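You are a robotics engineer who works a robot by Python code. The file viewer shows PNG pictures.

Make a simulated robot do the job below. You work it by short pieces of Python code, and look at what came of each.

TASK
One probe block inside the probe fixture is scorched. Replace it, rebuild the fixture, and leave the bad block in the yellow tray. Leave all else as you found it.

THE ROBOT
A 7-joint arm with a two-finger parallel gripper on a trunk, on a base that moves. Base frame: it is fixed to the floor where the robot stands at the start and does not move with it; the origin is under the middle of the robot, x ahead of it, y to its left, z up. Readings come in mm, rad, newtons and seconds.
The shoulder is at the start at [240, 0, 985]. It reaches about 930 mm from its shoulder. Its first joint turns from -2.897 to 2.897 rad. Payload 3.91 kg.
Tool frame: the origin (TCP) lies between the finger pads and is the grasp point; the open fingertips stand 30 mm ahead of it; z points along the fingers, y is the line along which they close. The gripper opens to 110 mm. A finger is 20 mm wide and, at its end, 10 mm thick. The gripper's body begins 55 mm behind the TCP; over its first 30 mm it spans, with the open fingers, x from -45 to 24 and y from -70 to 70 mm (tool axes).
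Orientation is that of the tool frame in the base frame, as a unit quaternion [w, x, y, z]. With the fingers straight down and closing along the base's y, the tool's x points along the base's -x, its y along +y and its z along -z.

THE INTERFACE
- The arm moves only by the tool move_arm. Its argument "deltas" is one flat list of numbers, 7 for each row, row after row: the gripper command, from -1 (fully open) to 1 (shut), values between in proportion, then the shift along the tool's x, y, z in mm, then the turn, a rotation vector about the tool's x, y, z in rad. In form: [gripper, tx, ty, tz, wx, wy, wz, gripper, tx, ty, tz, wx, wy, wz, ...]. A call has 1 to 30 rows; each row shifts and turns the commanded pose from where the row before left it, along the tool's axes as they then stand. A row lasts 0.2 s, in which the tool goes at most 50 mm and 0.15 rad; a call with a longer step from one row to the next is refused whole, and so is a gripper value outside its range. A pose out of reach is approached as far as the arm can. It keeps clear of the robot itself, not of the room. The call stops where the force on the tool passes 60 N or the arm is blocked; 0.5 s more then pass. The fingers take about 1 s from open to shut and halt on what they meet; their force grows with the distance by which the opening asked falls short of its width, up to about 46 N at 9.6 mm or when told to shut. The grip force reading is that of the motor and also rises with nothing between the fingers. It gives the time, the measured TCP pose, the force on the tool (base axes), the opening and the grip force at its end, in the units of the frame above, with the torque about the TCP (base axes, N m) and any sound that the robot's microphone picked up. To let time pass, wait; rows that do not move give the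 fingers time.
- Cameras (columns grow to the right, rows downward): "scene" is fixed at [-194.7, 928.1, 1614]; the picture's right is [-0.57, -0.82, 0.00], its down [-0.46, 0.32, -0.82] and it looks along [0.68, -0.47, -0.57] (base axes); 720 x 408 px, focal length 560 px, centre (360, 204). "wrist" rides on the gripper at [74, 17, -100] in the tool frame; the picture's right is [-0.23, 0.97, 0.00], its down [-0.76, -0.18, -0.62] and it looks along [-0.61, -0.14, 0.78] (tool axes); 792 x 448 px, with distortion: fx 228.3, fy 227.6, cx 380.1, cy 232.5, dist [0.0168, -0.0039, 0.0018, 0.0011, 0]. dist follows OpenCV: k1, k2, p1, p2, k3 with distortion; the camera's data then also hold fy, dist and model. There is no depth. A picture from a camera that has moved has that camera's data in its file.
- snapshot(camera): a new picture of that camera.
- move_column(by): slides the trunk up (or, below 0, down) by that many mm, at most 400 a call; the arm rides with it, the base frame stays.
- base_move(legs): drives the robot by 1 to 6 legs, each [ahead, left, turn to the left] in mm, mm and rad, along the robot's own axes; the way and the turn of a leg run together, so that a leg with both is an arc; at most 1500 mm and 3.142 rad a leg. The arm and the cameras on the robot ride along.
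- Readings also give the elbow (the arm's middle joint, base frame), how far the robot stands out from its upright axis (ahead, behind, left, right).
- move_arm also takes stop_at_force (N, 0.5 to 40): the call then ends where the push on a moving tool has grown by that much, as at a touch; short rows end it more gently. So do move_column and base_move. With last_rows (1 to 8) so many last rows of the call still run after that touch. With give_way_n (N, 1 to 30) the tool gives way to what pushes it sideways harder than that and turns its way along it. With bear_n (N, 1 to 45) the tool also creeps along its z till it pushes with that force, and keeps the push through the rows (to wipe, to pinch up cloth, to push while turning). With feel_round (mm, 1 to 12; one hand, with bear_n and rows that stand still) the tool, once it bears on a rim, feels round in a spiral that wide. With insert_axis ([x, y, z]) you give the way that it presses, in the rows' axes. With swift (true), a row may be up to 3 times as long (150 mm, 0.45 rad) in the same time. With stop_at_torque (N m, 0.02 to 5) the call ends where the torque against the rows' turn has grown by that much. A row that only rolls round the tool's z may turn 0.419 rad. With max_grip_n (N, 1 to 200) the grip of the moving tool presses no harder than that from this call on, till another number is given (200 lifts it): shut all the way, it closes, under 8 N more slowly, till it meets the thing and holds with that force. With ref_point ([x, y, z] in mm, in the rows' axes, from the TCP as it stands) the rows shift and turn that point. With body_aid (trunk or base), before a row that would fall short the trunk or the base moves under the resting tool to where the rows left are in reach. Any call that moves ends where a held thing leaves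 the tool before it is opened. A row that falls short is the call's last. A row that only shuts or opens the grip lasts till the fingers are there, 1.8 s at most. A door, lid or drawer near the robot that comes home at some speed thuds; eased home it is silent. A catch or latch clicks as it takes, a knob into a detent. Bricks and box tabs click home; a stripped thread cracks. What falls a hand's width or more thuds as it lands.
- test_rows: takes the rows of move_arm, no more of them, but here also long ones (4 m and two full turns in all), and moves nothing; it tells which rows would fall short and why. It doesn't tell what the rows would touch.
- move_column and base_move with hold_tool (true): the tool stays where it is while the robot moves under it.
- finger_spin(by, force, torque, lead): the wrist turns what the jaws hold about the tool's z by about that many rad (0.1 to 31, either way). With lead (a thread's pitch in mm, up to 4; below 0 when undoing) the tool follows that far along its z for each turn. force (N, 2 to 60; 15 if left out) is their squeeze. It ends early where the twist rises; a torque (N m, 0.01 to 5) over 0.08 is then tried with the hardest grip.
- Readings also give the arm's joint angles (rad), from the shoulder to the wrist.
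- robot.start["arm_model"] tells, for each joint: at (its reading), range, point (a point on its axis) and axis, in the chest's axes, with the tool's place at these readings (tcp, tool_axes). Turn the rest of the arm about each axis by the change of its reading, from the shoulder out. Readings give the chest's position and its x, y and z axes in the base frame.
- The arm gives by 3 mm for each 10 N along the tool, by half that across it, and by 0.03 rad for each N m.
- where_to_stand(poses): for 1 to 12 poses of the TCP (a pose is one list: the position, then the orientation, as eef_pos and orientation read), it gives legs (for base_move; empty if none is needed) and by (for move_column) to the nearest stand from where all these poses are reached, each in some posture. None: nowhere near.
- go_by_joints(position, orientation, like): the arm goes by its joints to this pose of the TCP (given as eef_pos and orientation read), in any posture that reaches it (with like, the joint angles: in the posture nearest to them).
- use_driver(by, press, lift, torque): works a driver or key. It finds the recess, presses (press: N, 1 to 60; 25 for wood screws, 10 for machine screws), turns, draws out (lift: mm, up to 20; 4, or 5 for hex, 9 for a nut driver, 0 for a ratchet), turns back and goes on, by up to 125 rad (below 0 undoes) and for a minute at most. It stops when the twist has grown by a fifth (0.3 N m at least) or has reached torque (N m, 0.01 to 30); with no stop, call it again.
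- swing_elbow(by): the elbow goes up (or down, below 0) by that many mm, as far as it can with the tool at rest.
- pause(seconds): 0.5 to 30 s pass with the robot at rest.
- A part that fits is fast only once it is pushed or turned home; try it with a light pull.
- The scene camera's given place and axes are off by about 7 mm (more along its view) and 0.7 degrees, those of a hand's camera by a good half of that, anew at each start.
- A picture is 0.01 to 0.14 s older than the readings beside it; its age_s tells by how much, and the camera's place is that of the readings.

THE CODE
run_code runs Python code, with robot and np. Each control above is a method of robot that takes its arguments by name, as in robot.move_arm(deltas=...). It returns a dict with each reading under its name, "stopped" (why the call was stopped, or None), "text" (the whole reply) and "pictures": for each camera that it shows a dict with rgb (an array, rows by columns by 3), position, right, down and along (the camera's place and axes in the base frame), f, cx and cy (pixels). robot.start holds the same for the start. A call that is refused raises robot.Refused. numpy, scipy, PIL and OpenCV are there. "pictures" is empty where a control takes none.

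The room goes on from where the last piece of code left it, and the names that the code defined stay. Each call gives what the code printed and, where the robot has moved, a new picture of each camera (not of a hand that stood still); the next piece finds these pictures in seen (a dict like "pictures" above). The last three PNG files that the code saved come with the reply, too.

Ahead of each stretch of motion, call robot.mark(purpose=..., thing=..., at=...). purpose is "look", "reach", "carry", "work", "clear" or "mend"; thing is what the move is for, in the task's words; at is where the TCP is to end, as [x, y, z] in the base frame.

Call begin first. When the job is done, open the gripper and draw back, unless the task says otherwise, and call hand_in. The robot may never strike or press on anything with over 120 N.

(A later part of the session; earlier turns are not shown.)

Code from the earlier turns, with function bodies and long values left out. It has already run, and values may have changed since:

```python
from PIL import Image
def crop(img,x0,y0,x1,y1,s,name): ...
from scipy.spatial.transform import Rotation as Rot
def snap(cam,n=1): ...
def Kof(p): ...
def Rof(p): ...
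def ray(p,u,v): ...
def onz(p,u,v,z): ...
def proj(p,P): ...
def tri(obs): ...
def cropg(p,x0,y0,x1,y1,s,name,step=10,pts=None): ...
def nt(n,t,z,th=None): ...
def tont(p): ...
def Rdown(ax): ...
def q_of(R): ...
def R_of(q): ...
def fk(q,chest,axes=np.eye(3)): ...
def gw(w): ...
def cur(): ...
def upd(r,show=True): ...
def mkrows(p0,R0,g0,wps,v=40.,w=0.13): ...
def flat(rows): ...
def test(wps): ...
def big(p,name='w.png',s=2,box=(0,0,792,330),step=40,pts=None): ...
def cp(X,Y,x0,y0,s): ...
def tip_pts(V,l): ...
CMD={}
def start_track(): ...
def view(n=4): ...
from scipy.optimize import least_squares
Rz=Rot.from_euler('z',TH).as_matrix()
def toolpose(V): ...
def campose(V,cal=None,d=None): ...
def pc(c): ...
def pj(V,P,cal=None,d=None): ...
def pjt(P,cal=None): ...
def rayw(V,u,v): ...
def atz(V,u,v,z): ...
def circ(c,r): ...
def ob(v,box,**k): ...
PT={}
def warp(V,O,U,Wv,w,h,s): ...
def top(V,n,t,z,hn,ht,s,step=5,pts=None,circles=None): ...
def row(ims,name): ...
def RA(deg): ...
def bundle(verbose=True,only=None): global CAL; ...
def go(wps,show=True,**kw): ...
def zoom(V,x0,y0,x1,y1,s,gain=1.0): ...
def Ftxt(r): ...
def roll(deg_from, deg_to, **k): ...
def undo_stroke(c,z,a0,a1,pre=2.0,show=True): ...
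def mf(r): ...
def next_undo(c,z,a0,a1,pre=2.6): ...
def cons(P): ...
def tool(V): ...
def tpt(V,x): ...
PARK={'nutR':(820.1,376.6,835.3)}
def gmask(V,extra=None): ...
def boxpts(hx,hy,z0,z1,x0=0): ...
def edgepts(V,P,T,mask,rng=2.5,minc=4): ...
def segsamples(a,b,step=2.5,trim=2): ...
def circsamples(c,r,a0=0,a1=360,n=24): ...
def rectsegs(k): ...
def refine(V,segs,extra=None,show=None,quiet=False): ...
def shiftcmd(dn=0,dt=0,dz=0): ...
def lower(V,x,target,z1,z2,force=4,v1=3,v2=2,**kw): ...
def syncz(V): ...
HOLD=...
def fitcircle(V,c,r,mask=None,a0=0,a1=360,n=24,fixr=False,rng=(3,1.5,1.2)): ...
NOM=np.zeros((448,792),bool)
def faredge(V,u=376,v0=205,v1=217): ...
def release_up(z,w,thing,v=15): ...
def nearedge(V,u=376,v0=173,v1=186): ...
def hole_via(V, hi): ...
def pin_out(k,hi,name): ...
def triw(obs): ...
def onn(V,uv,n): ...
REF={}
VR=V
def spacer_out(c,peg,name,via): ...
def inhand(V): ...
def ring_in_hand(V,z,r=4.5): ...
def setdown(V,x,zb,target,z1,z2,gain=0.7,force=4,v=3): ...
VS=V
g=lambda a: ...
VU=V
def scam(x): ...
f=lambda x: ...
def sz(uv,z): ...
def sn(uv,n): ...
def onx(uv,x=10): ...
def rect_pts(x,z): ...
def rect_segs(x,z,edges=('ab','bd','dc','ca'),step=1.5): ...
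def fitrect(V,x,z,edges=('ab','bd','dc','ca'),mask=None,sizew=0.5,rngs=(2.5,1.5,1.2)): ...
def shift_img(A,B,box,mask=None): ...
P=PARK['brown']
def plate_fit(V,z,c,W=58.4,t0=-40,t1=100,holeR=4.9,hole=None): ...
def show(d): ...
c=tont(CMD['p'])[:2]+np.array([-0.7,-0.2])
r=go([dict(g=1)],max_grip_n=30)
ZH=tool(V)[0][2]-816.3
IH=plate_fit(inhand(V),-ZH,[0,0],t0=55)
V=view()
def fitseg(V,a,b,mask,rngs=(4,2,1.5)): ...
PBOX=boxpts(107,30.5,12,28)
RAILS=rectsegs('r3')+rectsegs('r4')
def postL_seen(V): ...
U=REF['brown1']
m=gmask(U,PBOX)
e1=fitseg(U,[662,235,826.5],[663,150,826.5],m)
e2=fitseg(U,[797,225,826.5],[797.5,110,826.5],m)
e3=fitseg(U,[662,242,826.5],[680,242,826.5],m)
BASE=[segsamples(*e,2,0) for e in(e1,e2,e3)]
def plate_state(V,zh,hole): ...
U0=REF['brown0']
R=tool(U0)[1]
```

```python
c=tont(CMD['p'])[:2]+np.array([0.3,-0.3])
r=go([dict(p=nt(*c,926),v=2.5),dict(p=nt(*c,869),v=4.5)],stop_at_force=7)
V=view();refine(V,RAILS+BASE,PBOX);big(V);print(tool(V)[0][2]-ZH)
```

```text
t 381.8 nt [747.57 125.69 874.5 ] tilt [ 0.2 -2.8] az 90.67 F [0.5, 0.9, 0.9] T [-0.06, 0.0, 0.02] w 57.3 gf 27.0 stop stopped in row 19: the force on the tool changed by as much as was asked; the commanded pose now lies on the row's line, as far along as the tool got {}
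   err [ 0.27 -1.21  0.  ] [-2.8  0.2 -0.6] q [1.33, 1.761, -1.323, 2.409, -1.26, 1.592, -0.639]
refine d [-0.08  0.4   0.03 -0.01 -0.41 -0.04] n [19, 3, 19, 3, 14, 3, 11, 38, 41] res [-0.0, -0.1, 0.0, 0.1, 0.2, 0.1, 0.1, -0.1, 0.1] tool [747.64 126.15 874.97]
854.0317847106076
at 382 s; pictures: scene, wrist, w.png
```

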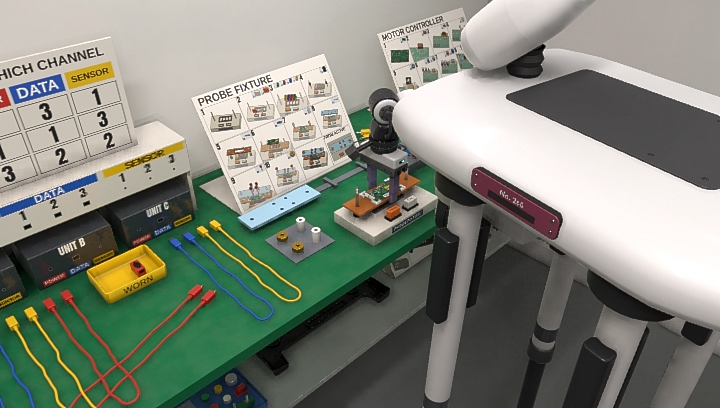

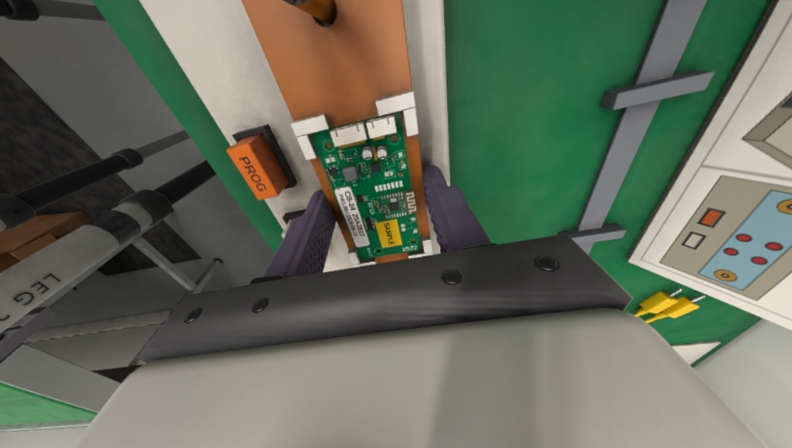

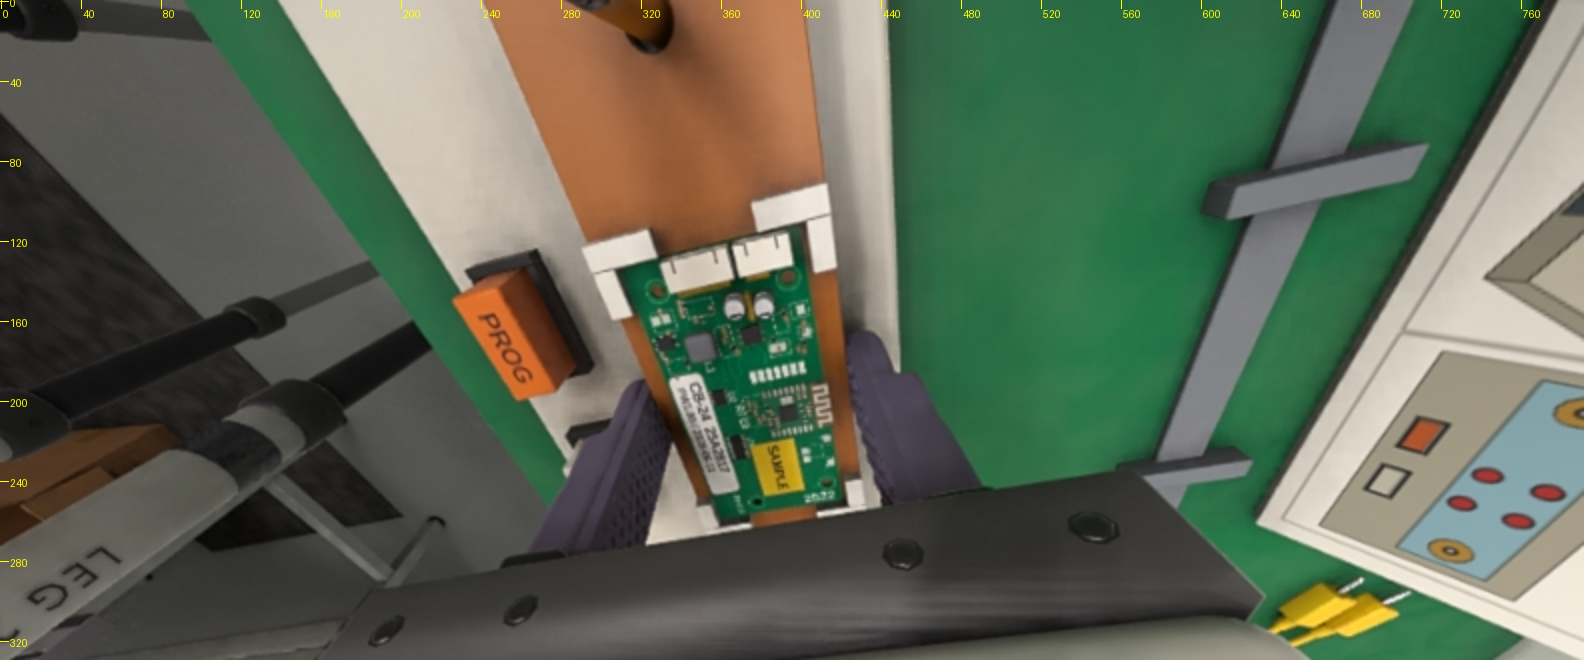

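```python
syncz(V)
release_up(901,68,'brown plate',v=13)
V=view();refine(V,RAILS+BASE,None);refine(VU,RAILS+BASE,None)
a=top(VU,747,127,856.5,34,62,8,step=10);b=top(V,747,127,856.5,34,62,8,step=10)
o=Image.new('RGB',(a.width,a.height*2+5));o.paste(a,(0,0));o.paste(b,(0,a.height+5));o.save('a.png')
# landmarks round each post
m=gmask(VR);refine(VR,rectsegs('r3')+rectsegs('pp'),None)
LM={}
LM['L']=[segsamples(*fitseg(VR,a,b,m),2,0) for a,b in(([662,236,826.5],[662.3,170,826.5]),([796.5,236,826.5],[797,165,826.5]))]+rectsegs('r3')+[rectsegs('pp')[2]]
m=gmask(VS);refine(VS,rectsegs('r4')+HOLD[:2]+[HOLD[3]],None)
LM['R']=[segsamples(*fitseg(VS,a,b,m),2,0) for a,b in(([662.5,110,826.5],[663,18,826.5]),([797.3,120,826.5],[798,18,826.5]),([668,12,826.5],[700,12.2,826.5]),([778,12.8,826.5],[794,13,826.5]))]+rectsegs('r4')+[HOLD[0],HOLD[3]]
row([top(VR,746.5,212.6,907.6,9,9,30,step=2,circles=[(746.5,212.6,3.5)]),top(VS,747.8,41.9,907.6,9,9,30,step=2,circles=[(747.8,41.9,3.5)])],'b.png')
print(fitcircle(VR,[746.5,212.6,885.2],10,NOM,10,170,14,fixr=True),fitcircle(VS,[747.8,41.9,885.2],10,NOM,-30,210,14,fixr=True))
for k,s in(('left spacer0','L'),('right spacer0','R')):
    U=REF[k];refine(U,LM[s],boxpts(11,11,-10,44));x,rr=ring_in_hand(U,12.5);print(k,x,tpt(U,[*x,12.5]))
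```

```text
refine d [-0.42  0.12 -0.69 -0.2  -0.25  0.15] n [19, 3, 19, 3, 19, 3, 19, 3, 41, 43] res [-0.0, -0.1, 0.0, 0.0, 0.1, 0.0, 0.1, 0.1, -0.0, 0.2] tool [747.5  126.22 900.98]
refine d [ 0.89  0.6  -1.21 -0.   -0.38 -0.03] n [19, 3, 19, 3, 19, 3, 10, 3, 34, 43] res [-0.1, -0.1, 0.0, 0.0, 0.2, 0.1, 0.1, 0.1, -0.1, 0.1] tool [748.33 127.76 899.99]
refine d [-0.68 -0.72 -0.41 -0.04  0.23  5.79] n [19, 3, 19, 3, 37, 9] res [-0.1, -0.0, 0.1, 0.1, -0.2, -0.1] tool [746.03 211.72 940.21]
refine d [ 0.21 -0.41  0.03 -0.07 -0.14 -0.24] n [19, 3, 19, 3, 27, 13] res [0.1, 0.0, -0.0, 0.1, -0.0, -0.2] tool [747.05  41.85 937.8 ]
(array([746.16672187, 211.12867775, 885.2       ]), np.float64(10.001414734659695)) (array([747.64390988,  42.29845571, 885.2       ]), np.float64(10.003394768726135))
refine d [-0.85 -1.05 -0.72 -0.03  0.31  2.24] n [34, 36, 19, 3, 19, 3, 29] res [0.1, 0.1, -0.1, -0.0, 0.2, 0.1, -0.2] tool [745.59 212.09 897.46]
left spacer0 [0.30884344 0.23879835] [745.85328943 212.37562119 884.96271489]
refine d [-0.07 -0.47  0.03 -0.06 -0.14 -0.34] n [30, 52, 5, 19, 3, 19, 3, 11, 13] res [0.0, 0.0, -0.0, 0.1, 0.1, -0.0, 0.3, -0.0, -0.2] tool [747.15  41.42 897.24]
right spacer0 [ 0.79166343 -0.14622644] [747.00138813  42.22982996 884.73866819]
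at 383 s; pictures: scene, wrist, a.png, b.png
```

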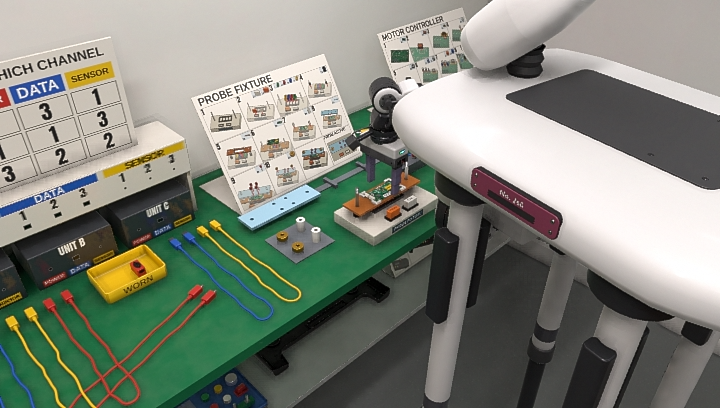

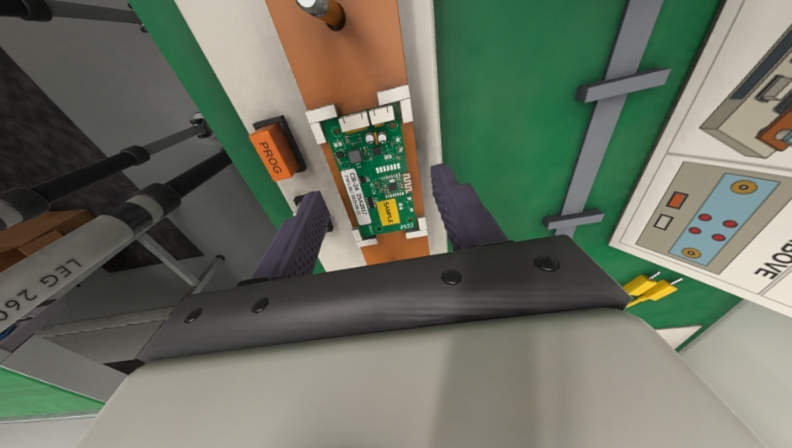

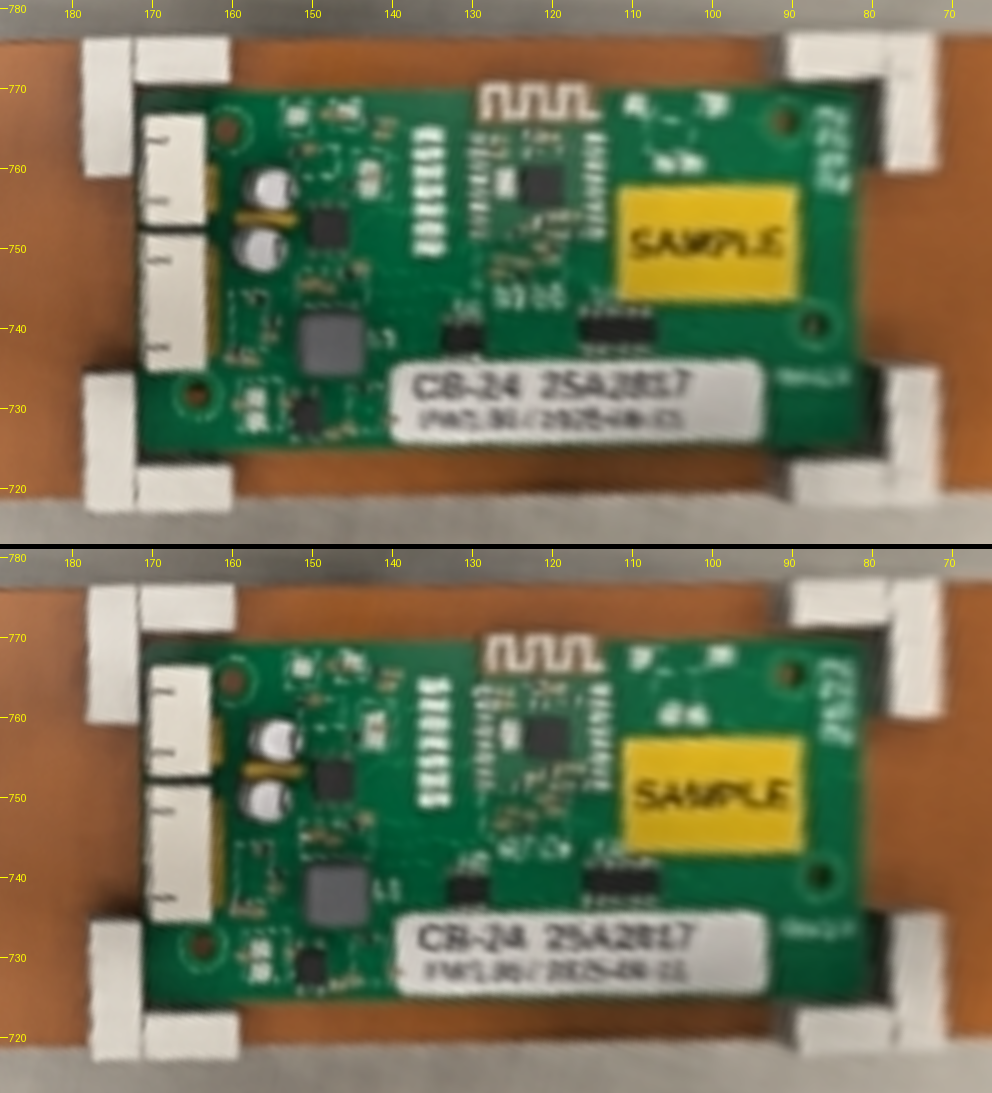

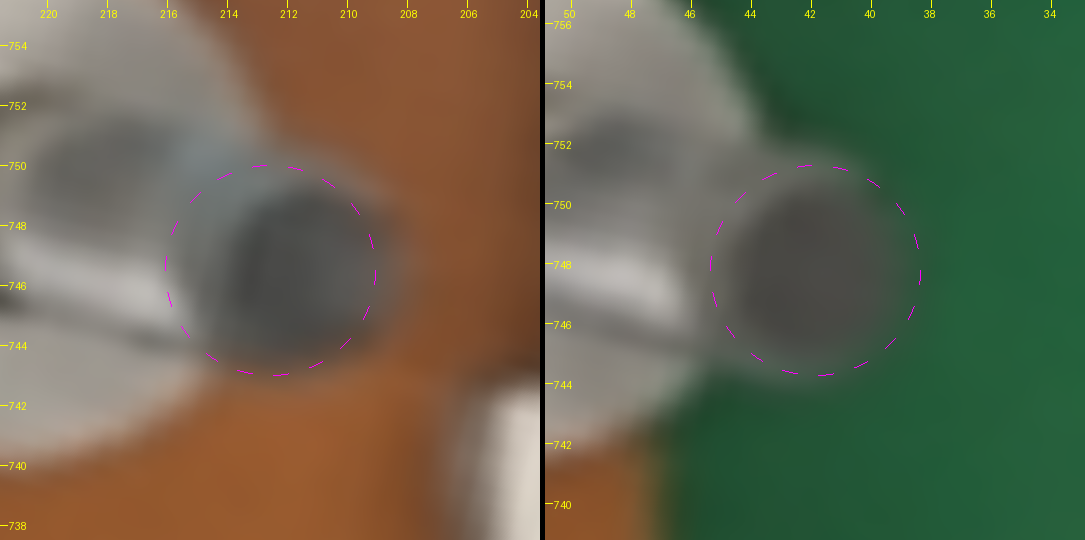

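```python
def fetch_ring(c,ztop,zg,r,name,via,w,az=90.7):
    robot.mark(purpose='reach',thing=name,at=list(nt(*c,zg)))
    go(via+[dict(p=nt(*c,zg+42),R=RA(az),v=25,g=gw(w)),dict(p=nt(*c,zg+24),v=9)])
    V=view(2);s,rr=fitcircle(V,[*c,ztop],r,NOM);d=s[:2]-tpt(V,[0,0,30])[:2];print('seen',s.round(1),round(rr,2),'d',d.round(2),'z',tool(V)[0][2].round(1))
    assert np.abs(d).max()<3
    k=tont(CMD['p'])[:2]+0.6*d
    r_=go([dict(p=nt(*k,zg),v=8)],stop_at_force=5);assert not r_['stopped']
    r_=go([dict(g=1)],max_grip_n=20,show=False);print('w',r_['width'])
    V=view(2);refine(V,rectsegs('pp'),boxpts(15,15,10,44));zt=tool(V)[0][2]-ztop;x,rr=ring_in_hand(V,zt,r);print('in hand',x.round(2),round(rr,2),round(zt,1))
    return k,x,zt
k,xs,zt=fetch_ring(np.array([820.5,322.6]),833.1,845.3,4.4,'right spacer',[dict(p=nt(775,140,935),v=35,g=gw(33)),dict(p=nt(815,280,925),v=45)],33)
robot.mark(purpose='carry',thing='right spacer onto its post',at=list(nt(747.8,41.9,897.5)))
go([dict(p=nt(*k,868),v=12),dict(p=nt(815,290,930),v=38),dict(p=nt(770,90,985),v=48),dict(p=nt(747.8,41.9-xs[0],985),v=20),dict(p=nt(747.8,41.9-xs[0],977),v=8)])
V=view();V1=V;cropg(V,310,110,450,230,8,'a.png',10,pj(V,[[747.8,41.9,907.6]]))
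top(V,747.8,41.9,907.6,12,12,30,step=2,circles=[(747.8,41.9,3.5)]).save('b.png')
```

```text
t 386.0 nt [820.51 323.23 869.1 ] tilt [-3.9 -4.6] az 90.58 F [0.1, -0.3, -0.2] T [0.02, 0.0, -0.03] w 33.2 gf 0.0 stop None {}
   err [ 0.01  0.63 -0.2 ] [-3.9  4.6 -2.1] q [0.646, 1.859, -1.468, 2.159, -1.271, 1.499, -0.227]
seen [821.1 323.7 833.1] 4.32 d [1.2  1.02] z 869.1
t 387.4 nt [821.99 321.77 846.3 ] tilt [-3.9 -4.6] az 90.58 F [0.2, 1.0, -0.2] T [-0.01, 0.01, 0.0] w 33.2 gf 0.0 stop None {}
   err [ 0.77 -1.44  1.  ] [-3.9  4.6 -2.1] q [0.637, 1.834, -1.52, 2.171, -1.321, 1.468, -0.216]
   >> {'mean force: [0.18, 0.07, -0.18]'}
w 19.3
refine d [-0.81  0.06  0.17  0.12  0.05  0.23] n [41, 33, 5, 42] res [0.1, -0.1, 0.8, -0.1] tool [820.64 322.53 845.88]
in hand [ 0.14 -0.09] 4.33 12.8
t 391.7 nt [747.72  42.75 978.2 ] tilt [-3.9 -4.6] az 90.58 F [1.4, 0.2, -0.2] T [-0.01, -0.01, -0.02] w 19.3 gf 17.5 stop None {}
   err [-0.08  1.    1.2 ] [-3.9  4.6 -2.1] q [1.492, 1.836, -1.107, 2.183, -1.079, 1.78, -0.939]
at 392 s; pictures: scene, wrist, a.png, b.png
```

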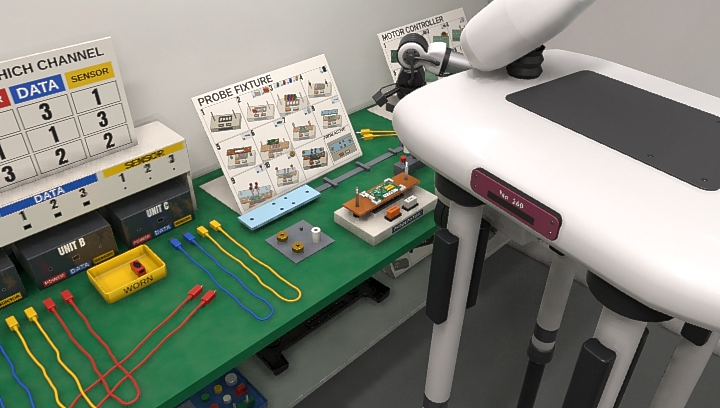

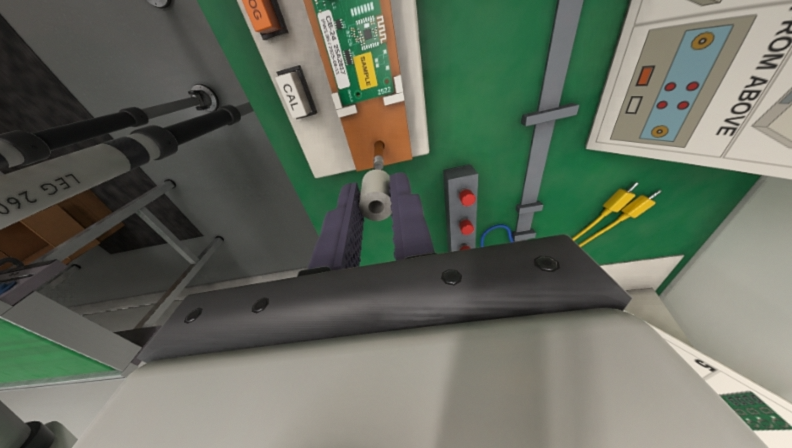

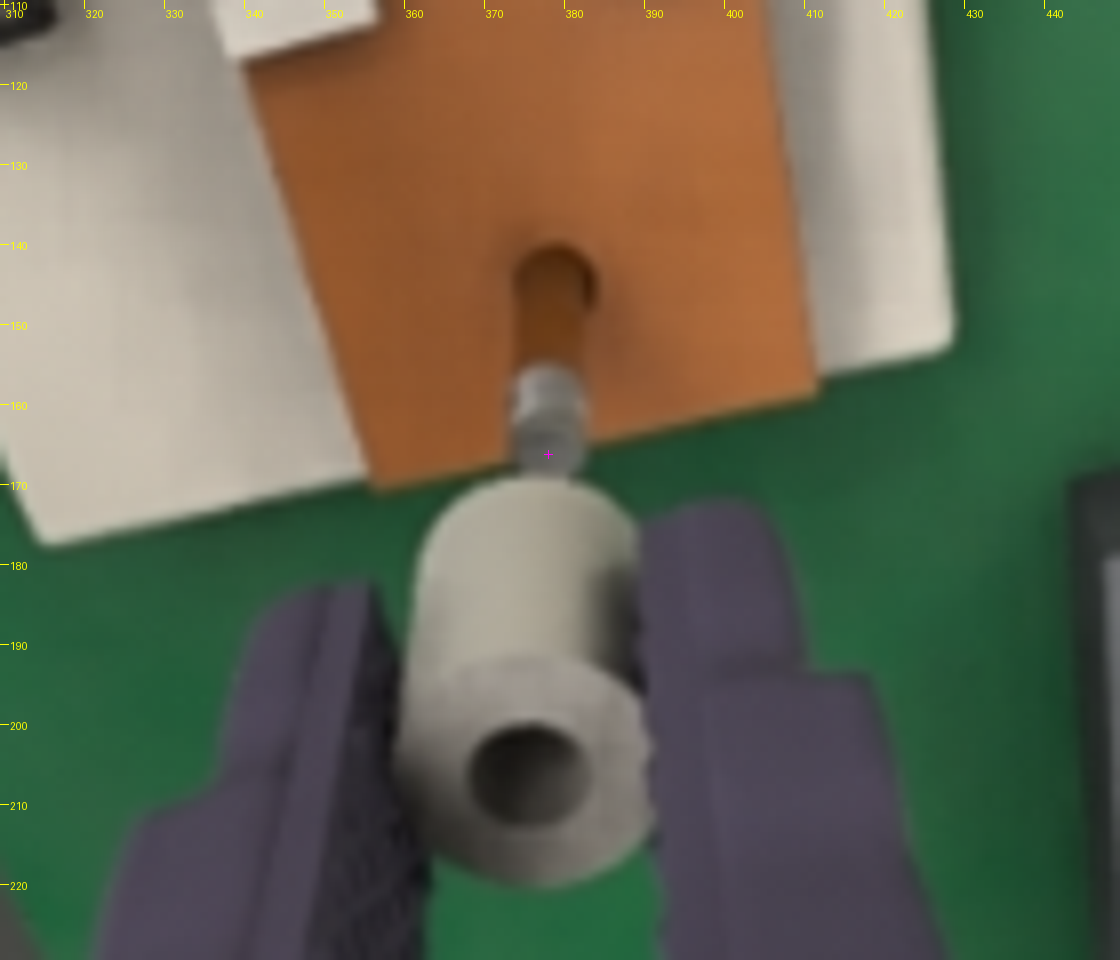

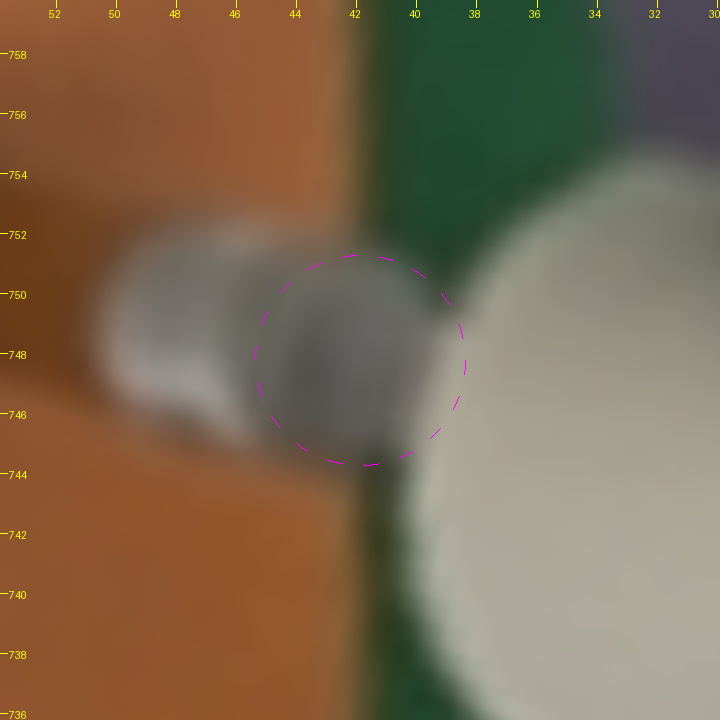

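```python
CMD['R']=Rot.from_rotvec(Rz@np.array([-2.5,2.0,-1])/1000).as_matrix()@CMD['R']
SBOX=boxpts(11,11,10,44)
def ring_on(V,post,lm,x,zb,zlow,zend,box,force=7,az=90.6,v=4):
    refine(V,lm,box);d=np.array(post)-tpt(V,[*x,zb])[:2];print('d1',d.round(2))
    c=tont(CMD['p'])[:2]+0.7*d
    go([dict(p=nt(*c,zlow+6),R=RA(az),v=9),dict(p=nt(*c,zlow),v=3)])
    V=view(2);refine(V,lm,box);d=np.array(post)-tpt(V,[*x,zb])[:2];print('d2',d.round(2))
    assert np.abs(d).max()<1.8
    c=c+0.7*d
    r=go([dict(p=nt(*c,zlow-1.5),v=2),dict(p=nt(*c,zlow-8),v=2.2),dict(p=nt(*c,zend),v=v)],stop_at_force=force)
    V=view(2);refine(V,lm,box);print('bottom at',tpt(V,[*x,zb]).round(1));return V
V=ring_on(V,[747.6,41.8],LM['R'],xs,zt+30.4,954,892,SBOX,v=4.8)
```

```text
refine d [0.31 0.65 1.2  0.08 0.02 0.7 ] n [47, 52, 17, 9, 19, 3, 19, 3, 30, 13] res [0.2, -0.0, -0.1, 0.1, -0.1, 0.1, 0.0, 0.1, -0.3, -0.1] tool [747.52  42.22 979.16]
d1 [ 0.4  -0.42]
t 392.9 nt [749.24  40.27 954.9 ] tilt [1.  4.3] az 90.42 F [0.0, 0.0, 0.8] T [-0.01, 0.0, -0.02] w 19.3 gf 17.0 stop None {}
   err [ 1.16 -1.19  0.9 ] [ 4.1 -1.7 -3.2] q [1.499, 1.801, -1.152, 2.217, -1.127, 1.747, -0.937]
refine d [0.19 0.4  0.11 0.09 0.19 1.55] n [47, 52, 13, 9, 19, 3, 19, 3, 28, 13] res [0.1, -0.1, 0.0, 0.0, -0.0, 0.1, 0.1, 0.1, -0.2, -0.1] tool [748.63  40.86 955.07]
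d2 [-0.99  0.67]
t 396.8 nt [748.35  41.63 897.5 ] tilt [1.  4.3] az 90.42 F [0.7, 0.9, 0.7] T [-0.03, -0.01, 0.03] w 19.3 gf 16.9 stop stopped in row 16: the force on the tool changed by as much as was asked; the commanded pose now lies on the row's line, as far along as the tool got {}
   err [ 0.96 -0.29  0.  ] [ 4.1 -1.7 -3.2] q [1.51, 1.731, -1.274, 2.293, -1.251, 1.679, -0.92]
refine d [-0.83 -0.27  0.67 -0.08  0.04 -0.06] n [30, 52, 6, 19, 3, 19, 3, 12, 13] res [0.1, 0.1, -0.0, 0.1, 0.1, -0.0, 0.2, -0.1, -0.1] tool [747.24  41.19 897.92]
bottom at [747.2  41.5 854.7]
at 397 s; pictures: scene, wrist
```

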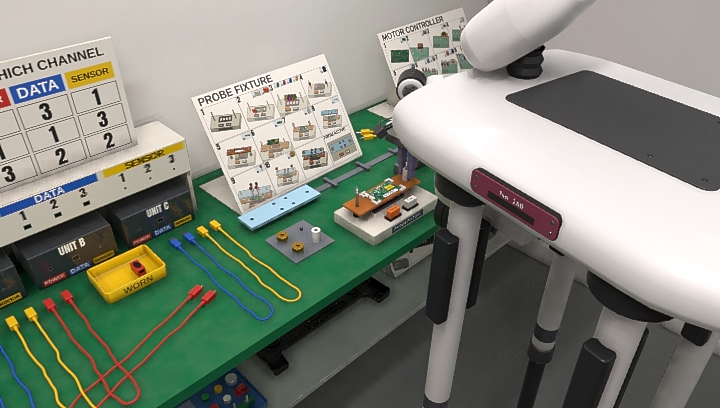

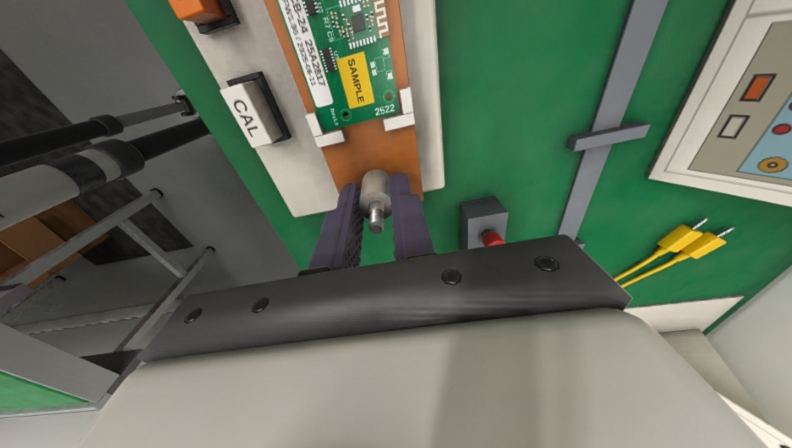

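```python
syncz(V)
release_up(946,33,'right spacer',v=22)
k,xs,zt=fetch_ring(np.array([765.3,322.3]),833.1,845.3,4.4,'left spacer',[dict(p=nt(752,100,953),v=35),dict(p=nt(762,275,948),v=46),dict(p=nt(765,315,915),v=30)],33,az=90.6)
robot.mark(purpose='carry',thing='left spacer onto its post',at=list(nt(746.5,212.4,897.5)))
go([dict(p=nt(*k,868),v=12),dict(p=nt(763,305,940),v=38),dict(p=nt(752,240,985),v=40),dict(p=nt(746.3,212.4-xs[0],985),v=15),dict(p=nt(746.3,212.4-xs[0],977),v=8)])
V=view();V1=V;refine(V,rectsegs('r3')+rectsegs('pp'),SBOX,'a.png')
top(V,746.5,212.4,907.6,12,12,30,step=2,circles=[(746.5,212.4,3.5)]).save('b.png')
```

```text
t 401.0 nt [764.45 321.36 870.1 ] tilt [1.  4.3] az 90.42 F [-0.4, -0.2, 0.8] T [0.02, -0.01, 0.02] w 33.0 gf 0.1 stop None {}
   err [-0.85 -0.94  0.8 ] [ 4.1 -1.7 -3.2] q [0.693, 1.843, -1.395, 2.327, -1.255, 1.506, -0.096]
seen [766.4 322.6 833.1] 4.31 d [1.86 0.9 ] z 870.2
t 402.3 nt [764.45 323.19 846.6 ] tilt [1.  4.3] az 90.42 F [0.3, -0.4, 0.2] T [0.02, -0.03, -0.01] w 33.0 gf 0.0 stop None {}
   err [-1.97  0.35  1.3 ] [ 4.1 -1.7 -3.2] q [0.682, 1.82, -1.459, 2.342, -1.316, 1.473, -0.084]
   >> {'mean force: [-0.17, 0.12, -0.09]'}
w 19.0
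refine d [ 0.28 -0.26 -0.25  0.07  0.01  1.96] n [19, 39, 17, 31] res [0.1, -0.1, 0.3, -0.1] tool [764.82 321.74 847.11]
in hand [ 0.24 -0.11] 4.38 14.0
t 406.0 nt [747.08 210.31 980.3 ] tilt [1.  4.3] az 90.42 F [0.4, -0.4, 0.1] T [0.01, 0.03, 0.0] w 19.0 gf 17.1 stop None {}
   err [ 0.78 -1.85  3.3 ] [ 4.1 -1.7 -3.2] q [1.042, 1.824, -1.033, 2.299, -1.016, 1.773, -0.36]
refine d [-0.16 -0.85 -0.67 -0.07  0.21  6.91] n [19, 3, 19, 3, 44, 10] res [-0.2, -0.1, 0.2, 0.1, -0.2, -0.1] tool [746.29 209.69 978.94]
at 406 s; pictures: scene, wrist, a.png, b.png
```

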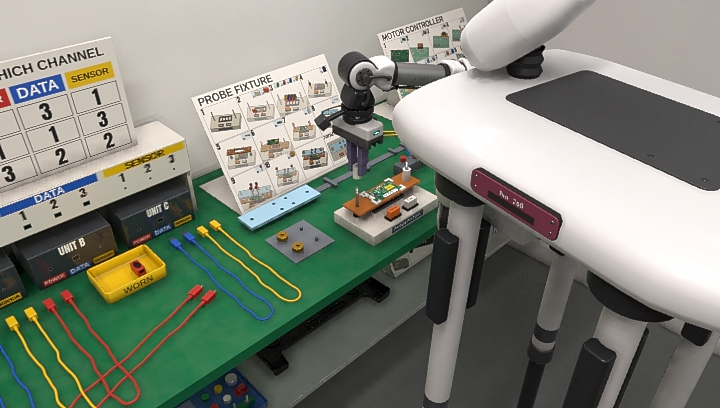

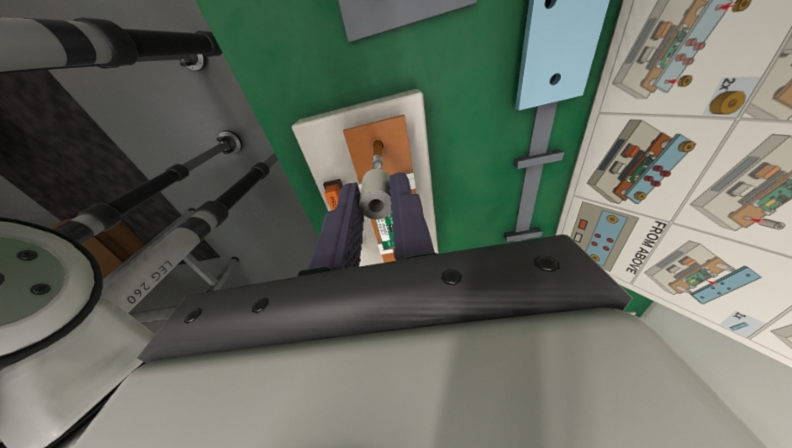

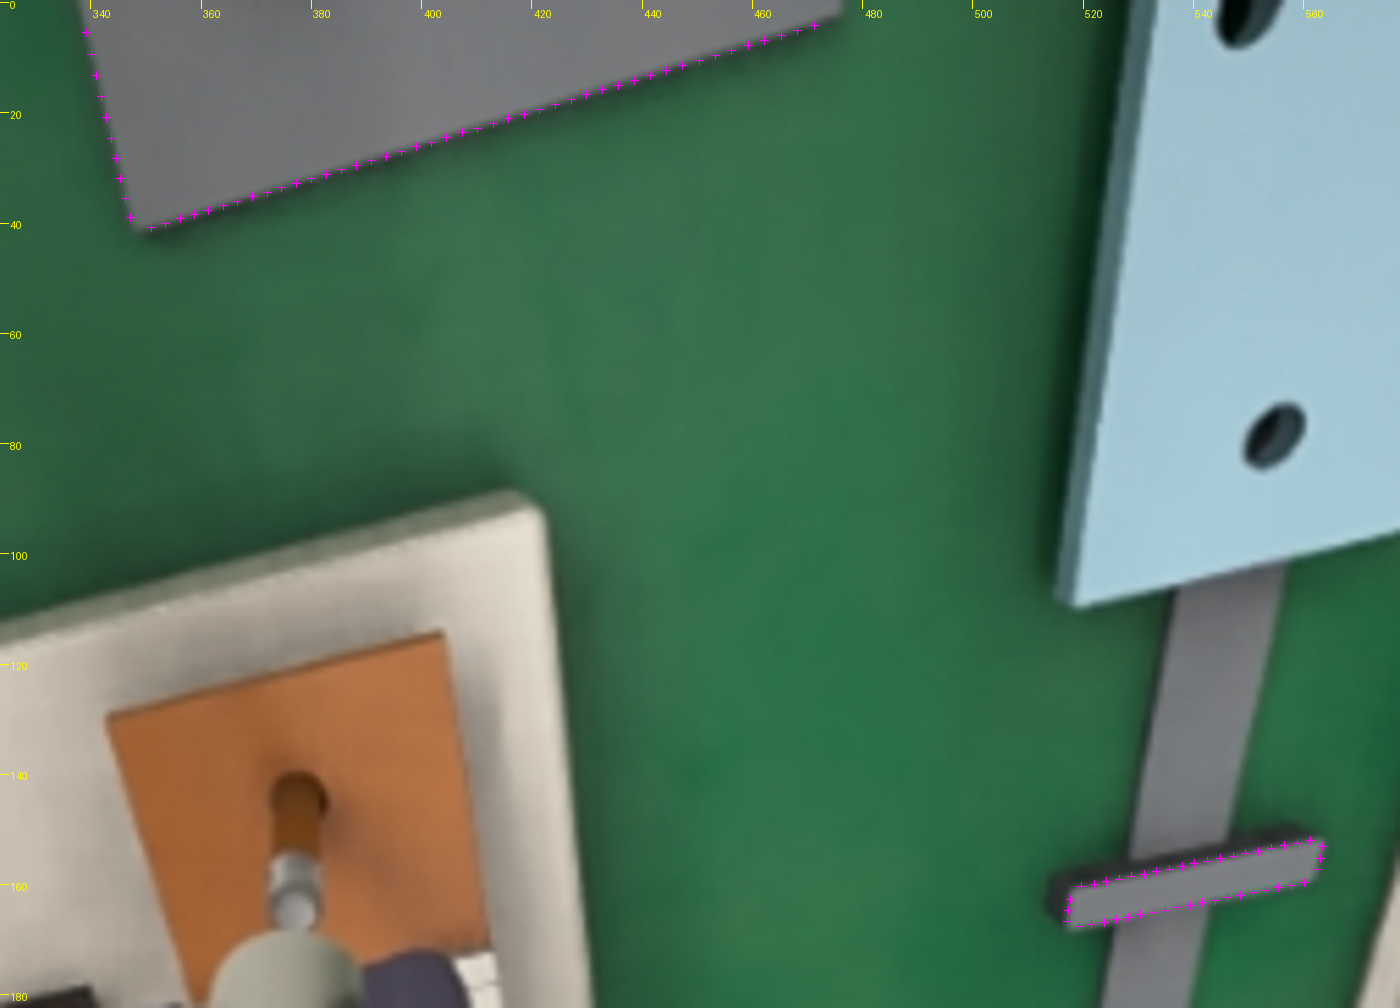

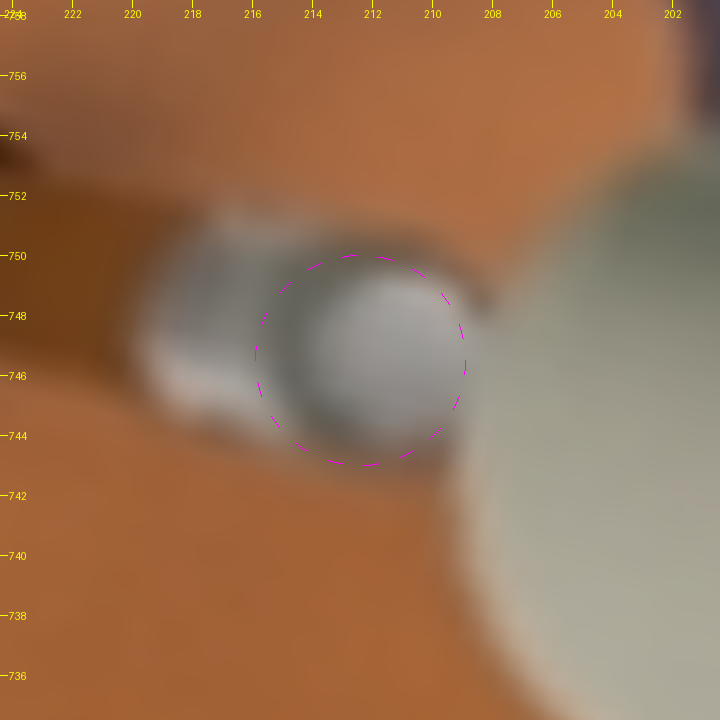

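```python
m=gmask(V,SBOX)
bp=[fitseg(V,a,b,m) for a,b in(([717.8,228,854.8],[718,195,854.8]),([776,228,854.8],[776.3,185,854.8]))]
LM['L2']=LM['L']+[segsamples(*e,1.5,0) for e in bp]
refine(V,LM['L2'],SBOX);pl=atz(V,*cp(293,909,320,0,5.512),907.6)
pc_,pr=fitcircle(V,[746.6,211.2,907.6],2.8,NOM,-30,210,14,fixr=True,rng=(1.2,1));print(pc_)
shiftcmd(0,0,1.5)
V=ring_on(V,[746.6,211.2],LM['L2'],xs,zt+30.4,955.5,893,SBOX,v=4.8)
```

```text
refine d [-0.15 -0.81 -0.65 -0.08  0.22  6.38] n [34, 36, 19, 3, 19, 3, 44, 23, 29] res [0.1, 0.0, -0.2, -0.1, 0.2, 0.1, -0.2, 0.0, 0.0] tool [746.31 209.74 978.95]
[746.74312356 210.56122638 907.6       ]
refine d [-0.15 -0.81 -0.65 -0.08  0.22  6.38] n [34, 36, 19, 3, 19, 3, 44, 23, 29] res [0.1, 0.0, -0.2, -0.1, 0.2, 0.1, -0.2, 0.0, 0.0] tool [746.31 209.74 978.95]
d1 [0.35 1.06]
t 407.1 nt [745.22 212.54 955.7 ] tilt [1.  4.3] az 90.42 F [0.4, -0.6, -0.1] T [-0.02, -0.02, 0.03] w 19.0 gf 17.3 stop None {}
   err [-1.32 -0.35  0.2 ] [ 4.1 -1.7 -3.2] q [1.047, 1.796, -1.084, 2.34, -1.066, 1.742, -0.351]
refine d [ 0.63 -1.22 -1.13 -0.06  0.07  6.37] n [34, 36, 19, 3, 19, 3, 39, 22, 29] res [0.0, -0.1, -0.1, -0.1, 0.1, 0.1, -0.2, 0.0, -0.0] tool [745.74 210.38 954.48]
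d2 [0.9  0.45]
t 409.3 nt [746.82 211.77 937.4 ] tilt [1.  4.3] az 90.42 F [-1.6, -0.4, -0.3] T [-0.03, 0.0, 0.01] w 19.0 gf 17.2 stop stopped in row 8: the force on the tool changed by as much as was asked; the commanded pose now lies on the row's line, as far along as the tool got {}
   err [-0.36 -1.44  0.  ] [ 4.1 -1.7 -3.2] q [1.045, 1.777, -1.127, 2.365, -1.107, 1.717, -0.344]
refine d [ 0.18 -0.63 -0.56 -0.07  0.03  6.32] n [34, 36, 19, 3, 19, 3, 38, 17, 25] res [0.0, 0.1, -0.2, -0.1, 0.2, 0.1, -0.2, 0.0, -0.1] tool [746.56 211.44 936.99]
bottom at [746.5 211.8 892.6]
at 409 s; pictures: scene, wrist
```

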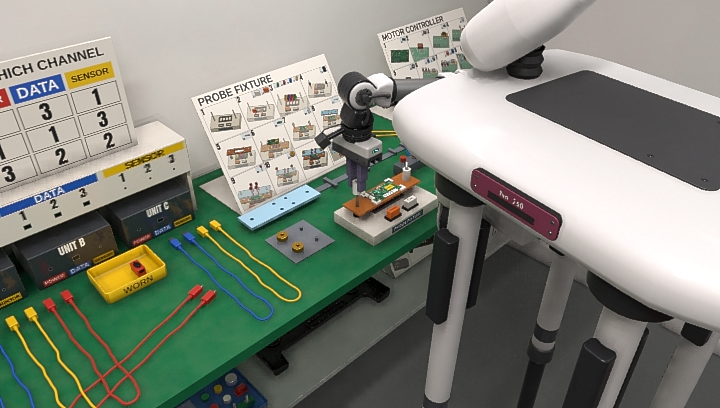

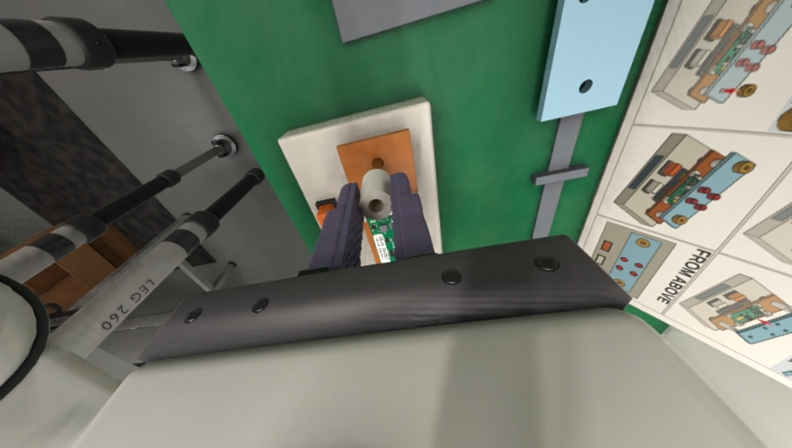

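```python
c=tont(CMD['p']);c2=c[:2]+np.array([-0.4,-0.9])
r=go([dict(p=nt(*c2,c[2]+0.4),n=2),dict(p=nt(*c2,c[2]-6),v=2),dict(p=nt(*c2,893),v=4.5)],stop_at_force=8)
V=view(2);refine(V,LM['L2'],SBOX);print('bottom at',tpt(V,[*xs,zt+30.4]).round(1))
```

```text
t 410.9 nt [746.91 211.75 937.2 ] tilt [1.  4.3] az 90.42 F [-0.2, -0.1, 0.8] T [0.01, -0.01, 0.02] w 19.0 gf 16.7 stop stopped in row 6: the force on the tool changed by as much as was asked; the commanded pose now lies on the row's line, as far along as the tool got {}
   err [ 0.14 -0.56  0.  ] [ 4.1 -1.7 -3.2] q [1.045, 1.777, -1.127, 2.365, -1.107, 1.717, -0.344]
refine d [ 0.14 -0.66 -0.53 -0.07  0.01  6.33] n [34, 36, 19, 3, 19, 3, 38, 17, 25] res [-0.0, 0.1, -0.1, -0.1, 0.2, 0.1, -0.2, 0.1, -0.1] tool [746.61 211.31 936.84]
bottom at [746.6 211.7 892.4]
at 411 s; pictures: scene, wrist
```

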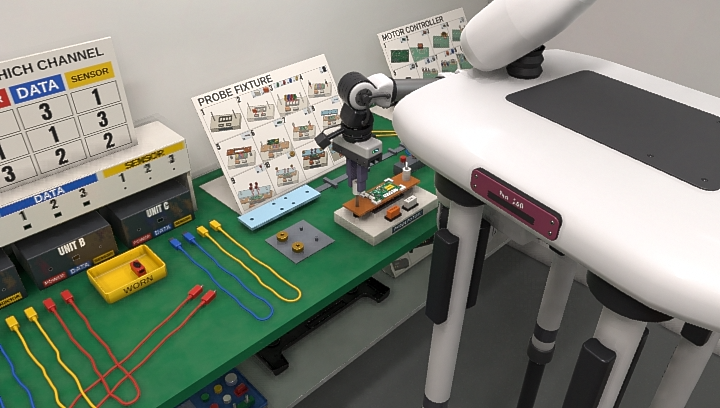

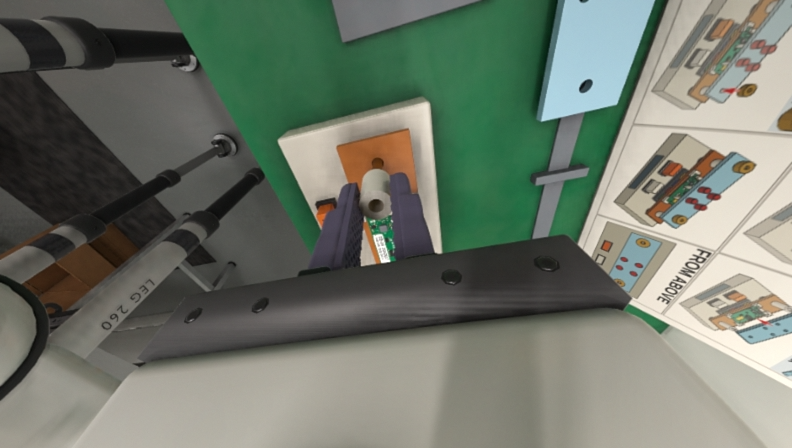

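```python
c=tont(CMD['p']);c2=c[:2]+np.array([-0.1,-1.1])
r=go([dict(p=nt(*c2,c[2]+1.2),n=2)])
V=view(2);refine(V,LM['L2'],SBOX);print('bottom at',tpt(V,[*xs,zt+30.4]).round(1))
r=go([dict(p=nt(*c2,c[2]-6),v=2),dict(p=nt(*c2,893),v=4.5)],stop_at_force=8)
V=view(2);refine(V,LM['L2'],SBOX);print('bottom at',tpt(V,[*xs,zt+30.4]).round(1))
```

```text
t 411.6 nt [746.35 212.05 937.7 ] tilt [1.  4.3] az 90.42 F [0.8, 0.5, 0.9] T [-0.01, 0.01, 0.01] w 19.0 gf 16.5 stop None {}
   err [-0.32  0.84 -0.7 ] [ 4.1 -1.7 -3.2] q [1.051, 1.775, -1.124, 2.363, -1.107, 1.721, -0.349]
refine d [ 0.08 -1.3  -0.39 -0.07  0.07  6.71] n [34, 36, 19, 3, 19, 3, 36, 18, 26] res [0.0, 0.0, -0.1, -0.1, 0.2, 0.1, -0.2, 0.1, -0.1] tool [746.6  210.05 937.79]
bottom at [746.6 210.4 893.4]
t 412.8 nt [745.53 210.16 937.2 ] tilt [1.  4.3] az 90.42 F [0.2, 0.5, 0.4] T [0.01, 0.03, 0.01] w 19.0 gf 17.0 stop stopped in row 3: the force on the tool changed by as much as was asked; the commanded pose now lies on the row's line, as far along as the tool got {}
   err [-1.14 -1.05  0.  ] [ 4.1 -1.7 -3.2] q [1.051, 1.775, -1.126, 2.365, -1.107, 1.719, -0.347]
refine d [ 0.32  0.01  0.5  -0.02 -0.03  6.64] n [34, 36, 19, 3, 19, 3, 35, 18, 26] res [0.1, 0.0, -0.1, -0.1, 0.1, 0.2, -0.1, 0.1, -0.1] tool [746.11 209.93 936.91]
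bottom at [746.1 210.3 892.5]
at 413 s; pictures: scene, wrist
```

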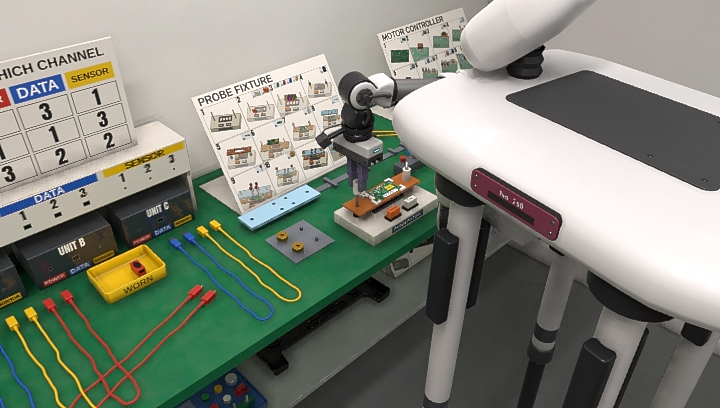

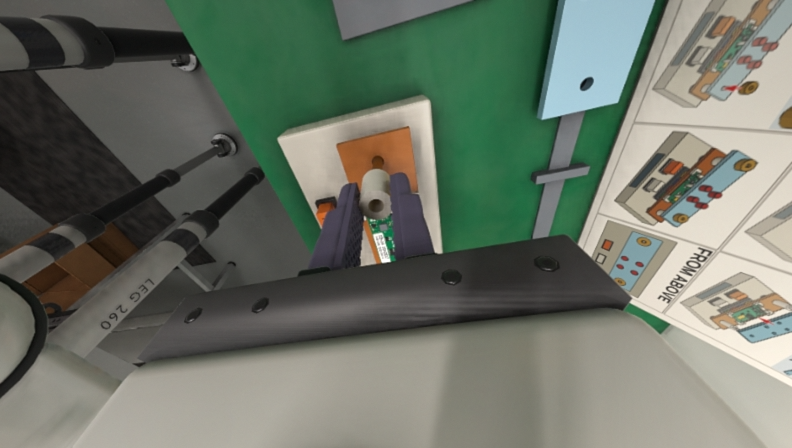

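```python
c=tont(CMD['p']);c2=c[:2]+np.array([0.8,1.7])
r=go([dict(p=nt(c[0],c[1],c[2]-1.4),n=1),dict(p=nt(*c2,c[2]-2.2),n=5),dict(p=nt(*c2,c[2]-7),v=1.6),dict(p=nt(*(c2-[0.2,0.4]),893),v=4.5)],stop_at_force=12)
V=view(2);refine(V,LM['L2'],SBOX);print('bottom at',tpt(V,[*xs,zt+30.4]).round(1))
```

```text
t 417.2 nt [746.59 211.6  897.8 ] tilt [1.  4.3] az 90.42 F [0.4, 0.6, 1.4] T [-0.02, -0.01, 0.0] w 19.0 gf 17.4 stop stopped in row 18: the force on the tool changed by as much as was asked; the commanded pose now lies on the row's line, as far along as the tool got {}
   err [-0.71 -0.96  0.01] [ 4.1 -1.7 -3.2] q [1.052, 1.733, -1.223, 2.416, -1.204, 1.669, -0.335]
refine d [-0.88 -0.33 -0.38 -0.03  0.09  5.83] n [34, 36, 19, 3, 19, 3, 29, 8, 13] res [-0.0, 0.1, -0.1, -0.1, 0.2, 0.1, -0.2, 0.1, -0.1] tool [746.35 211.18 898.27]
bottom at [746.3 211.5 853.9]
at 417 s; pictures: scene, wrist
```

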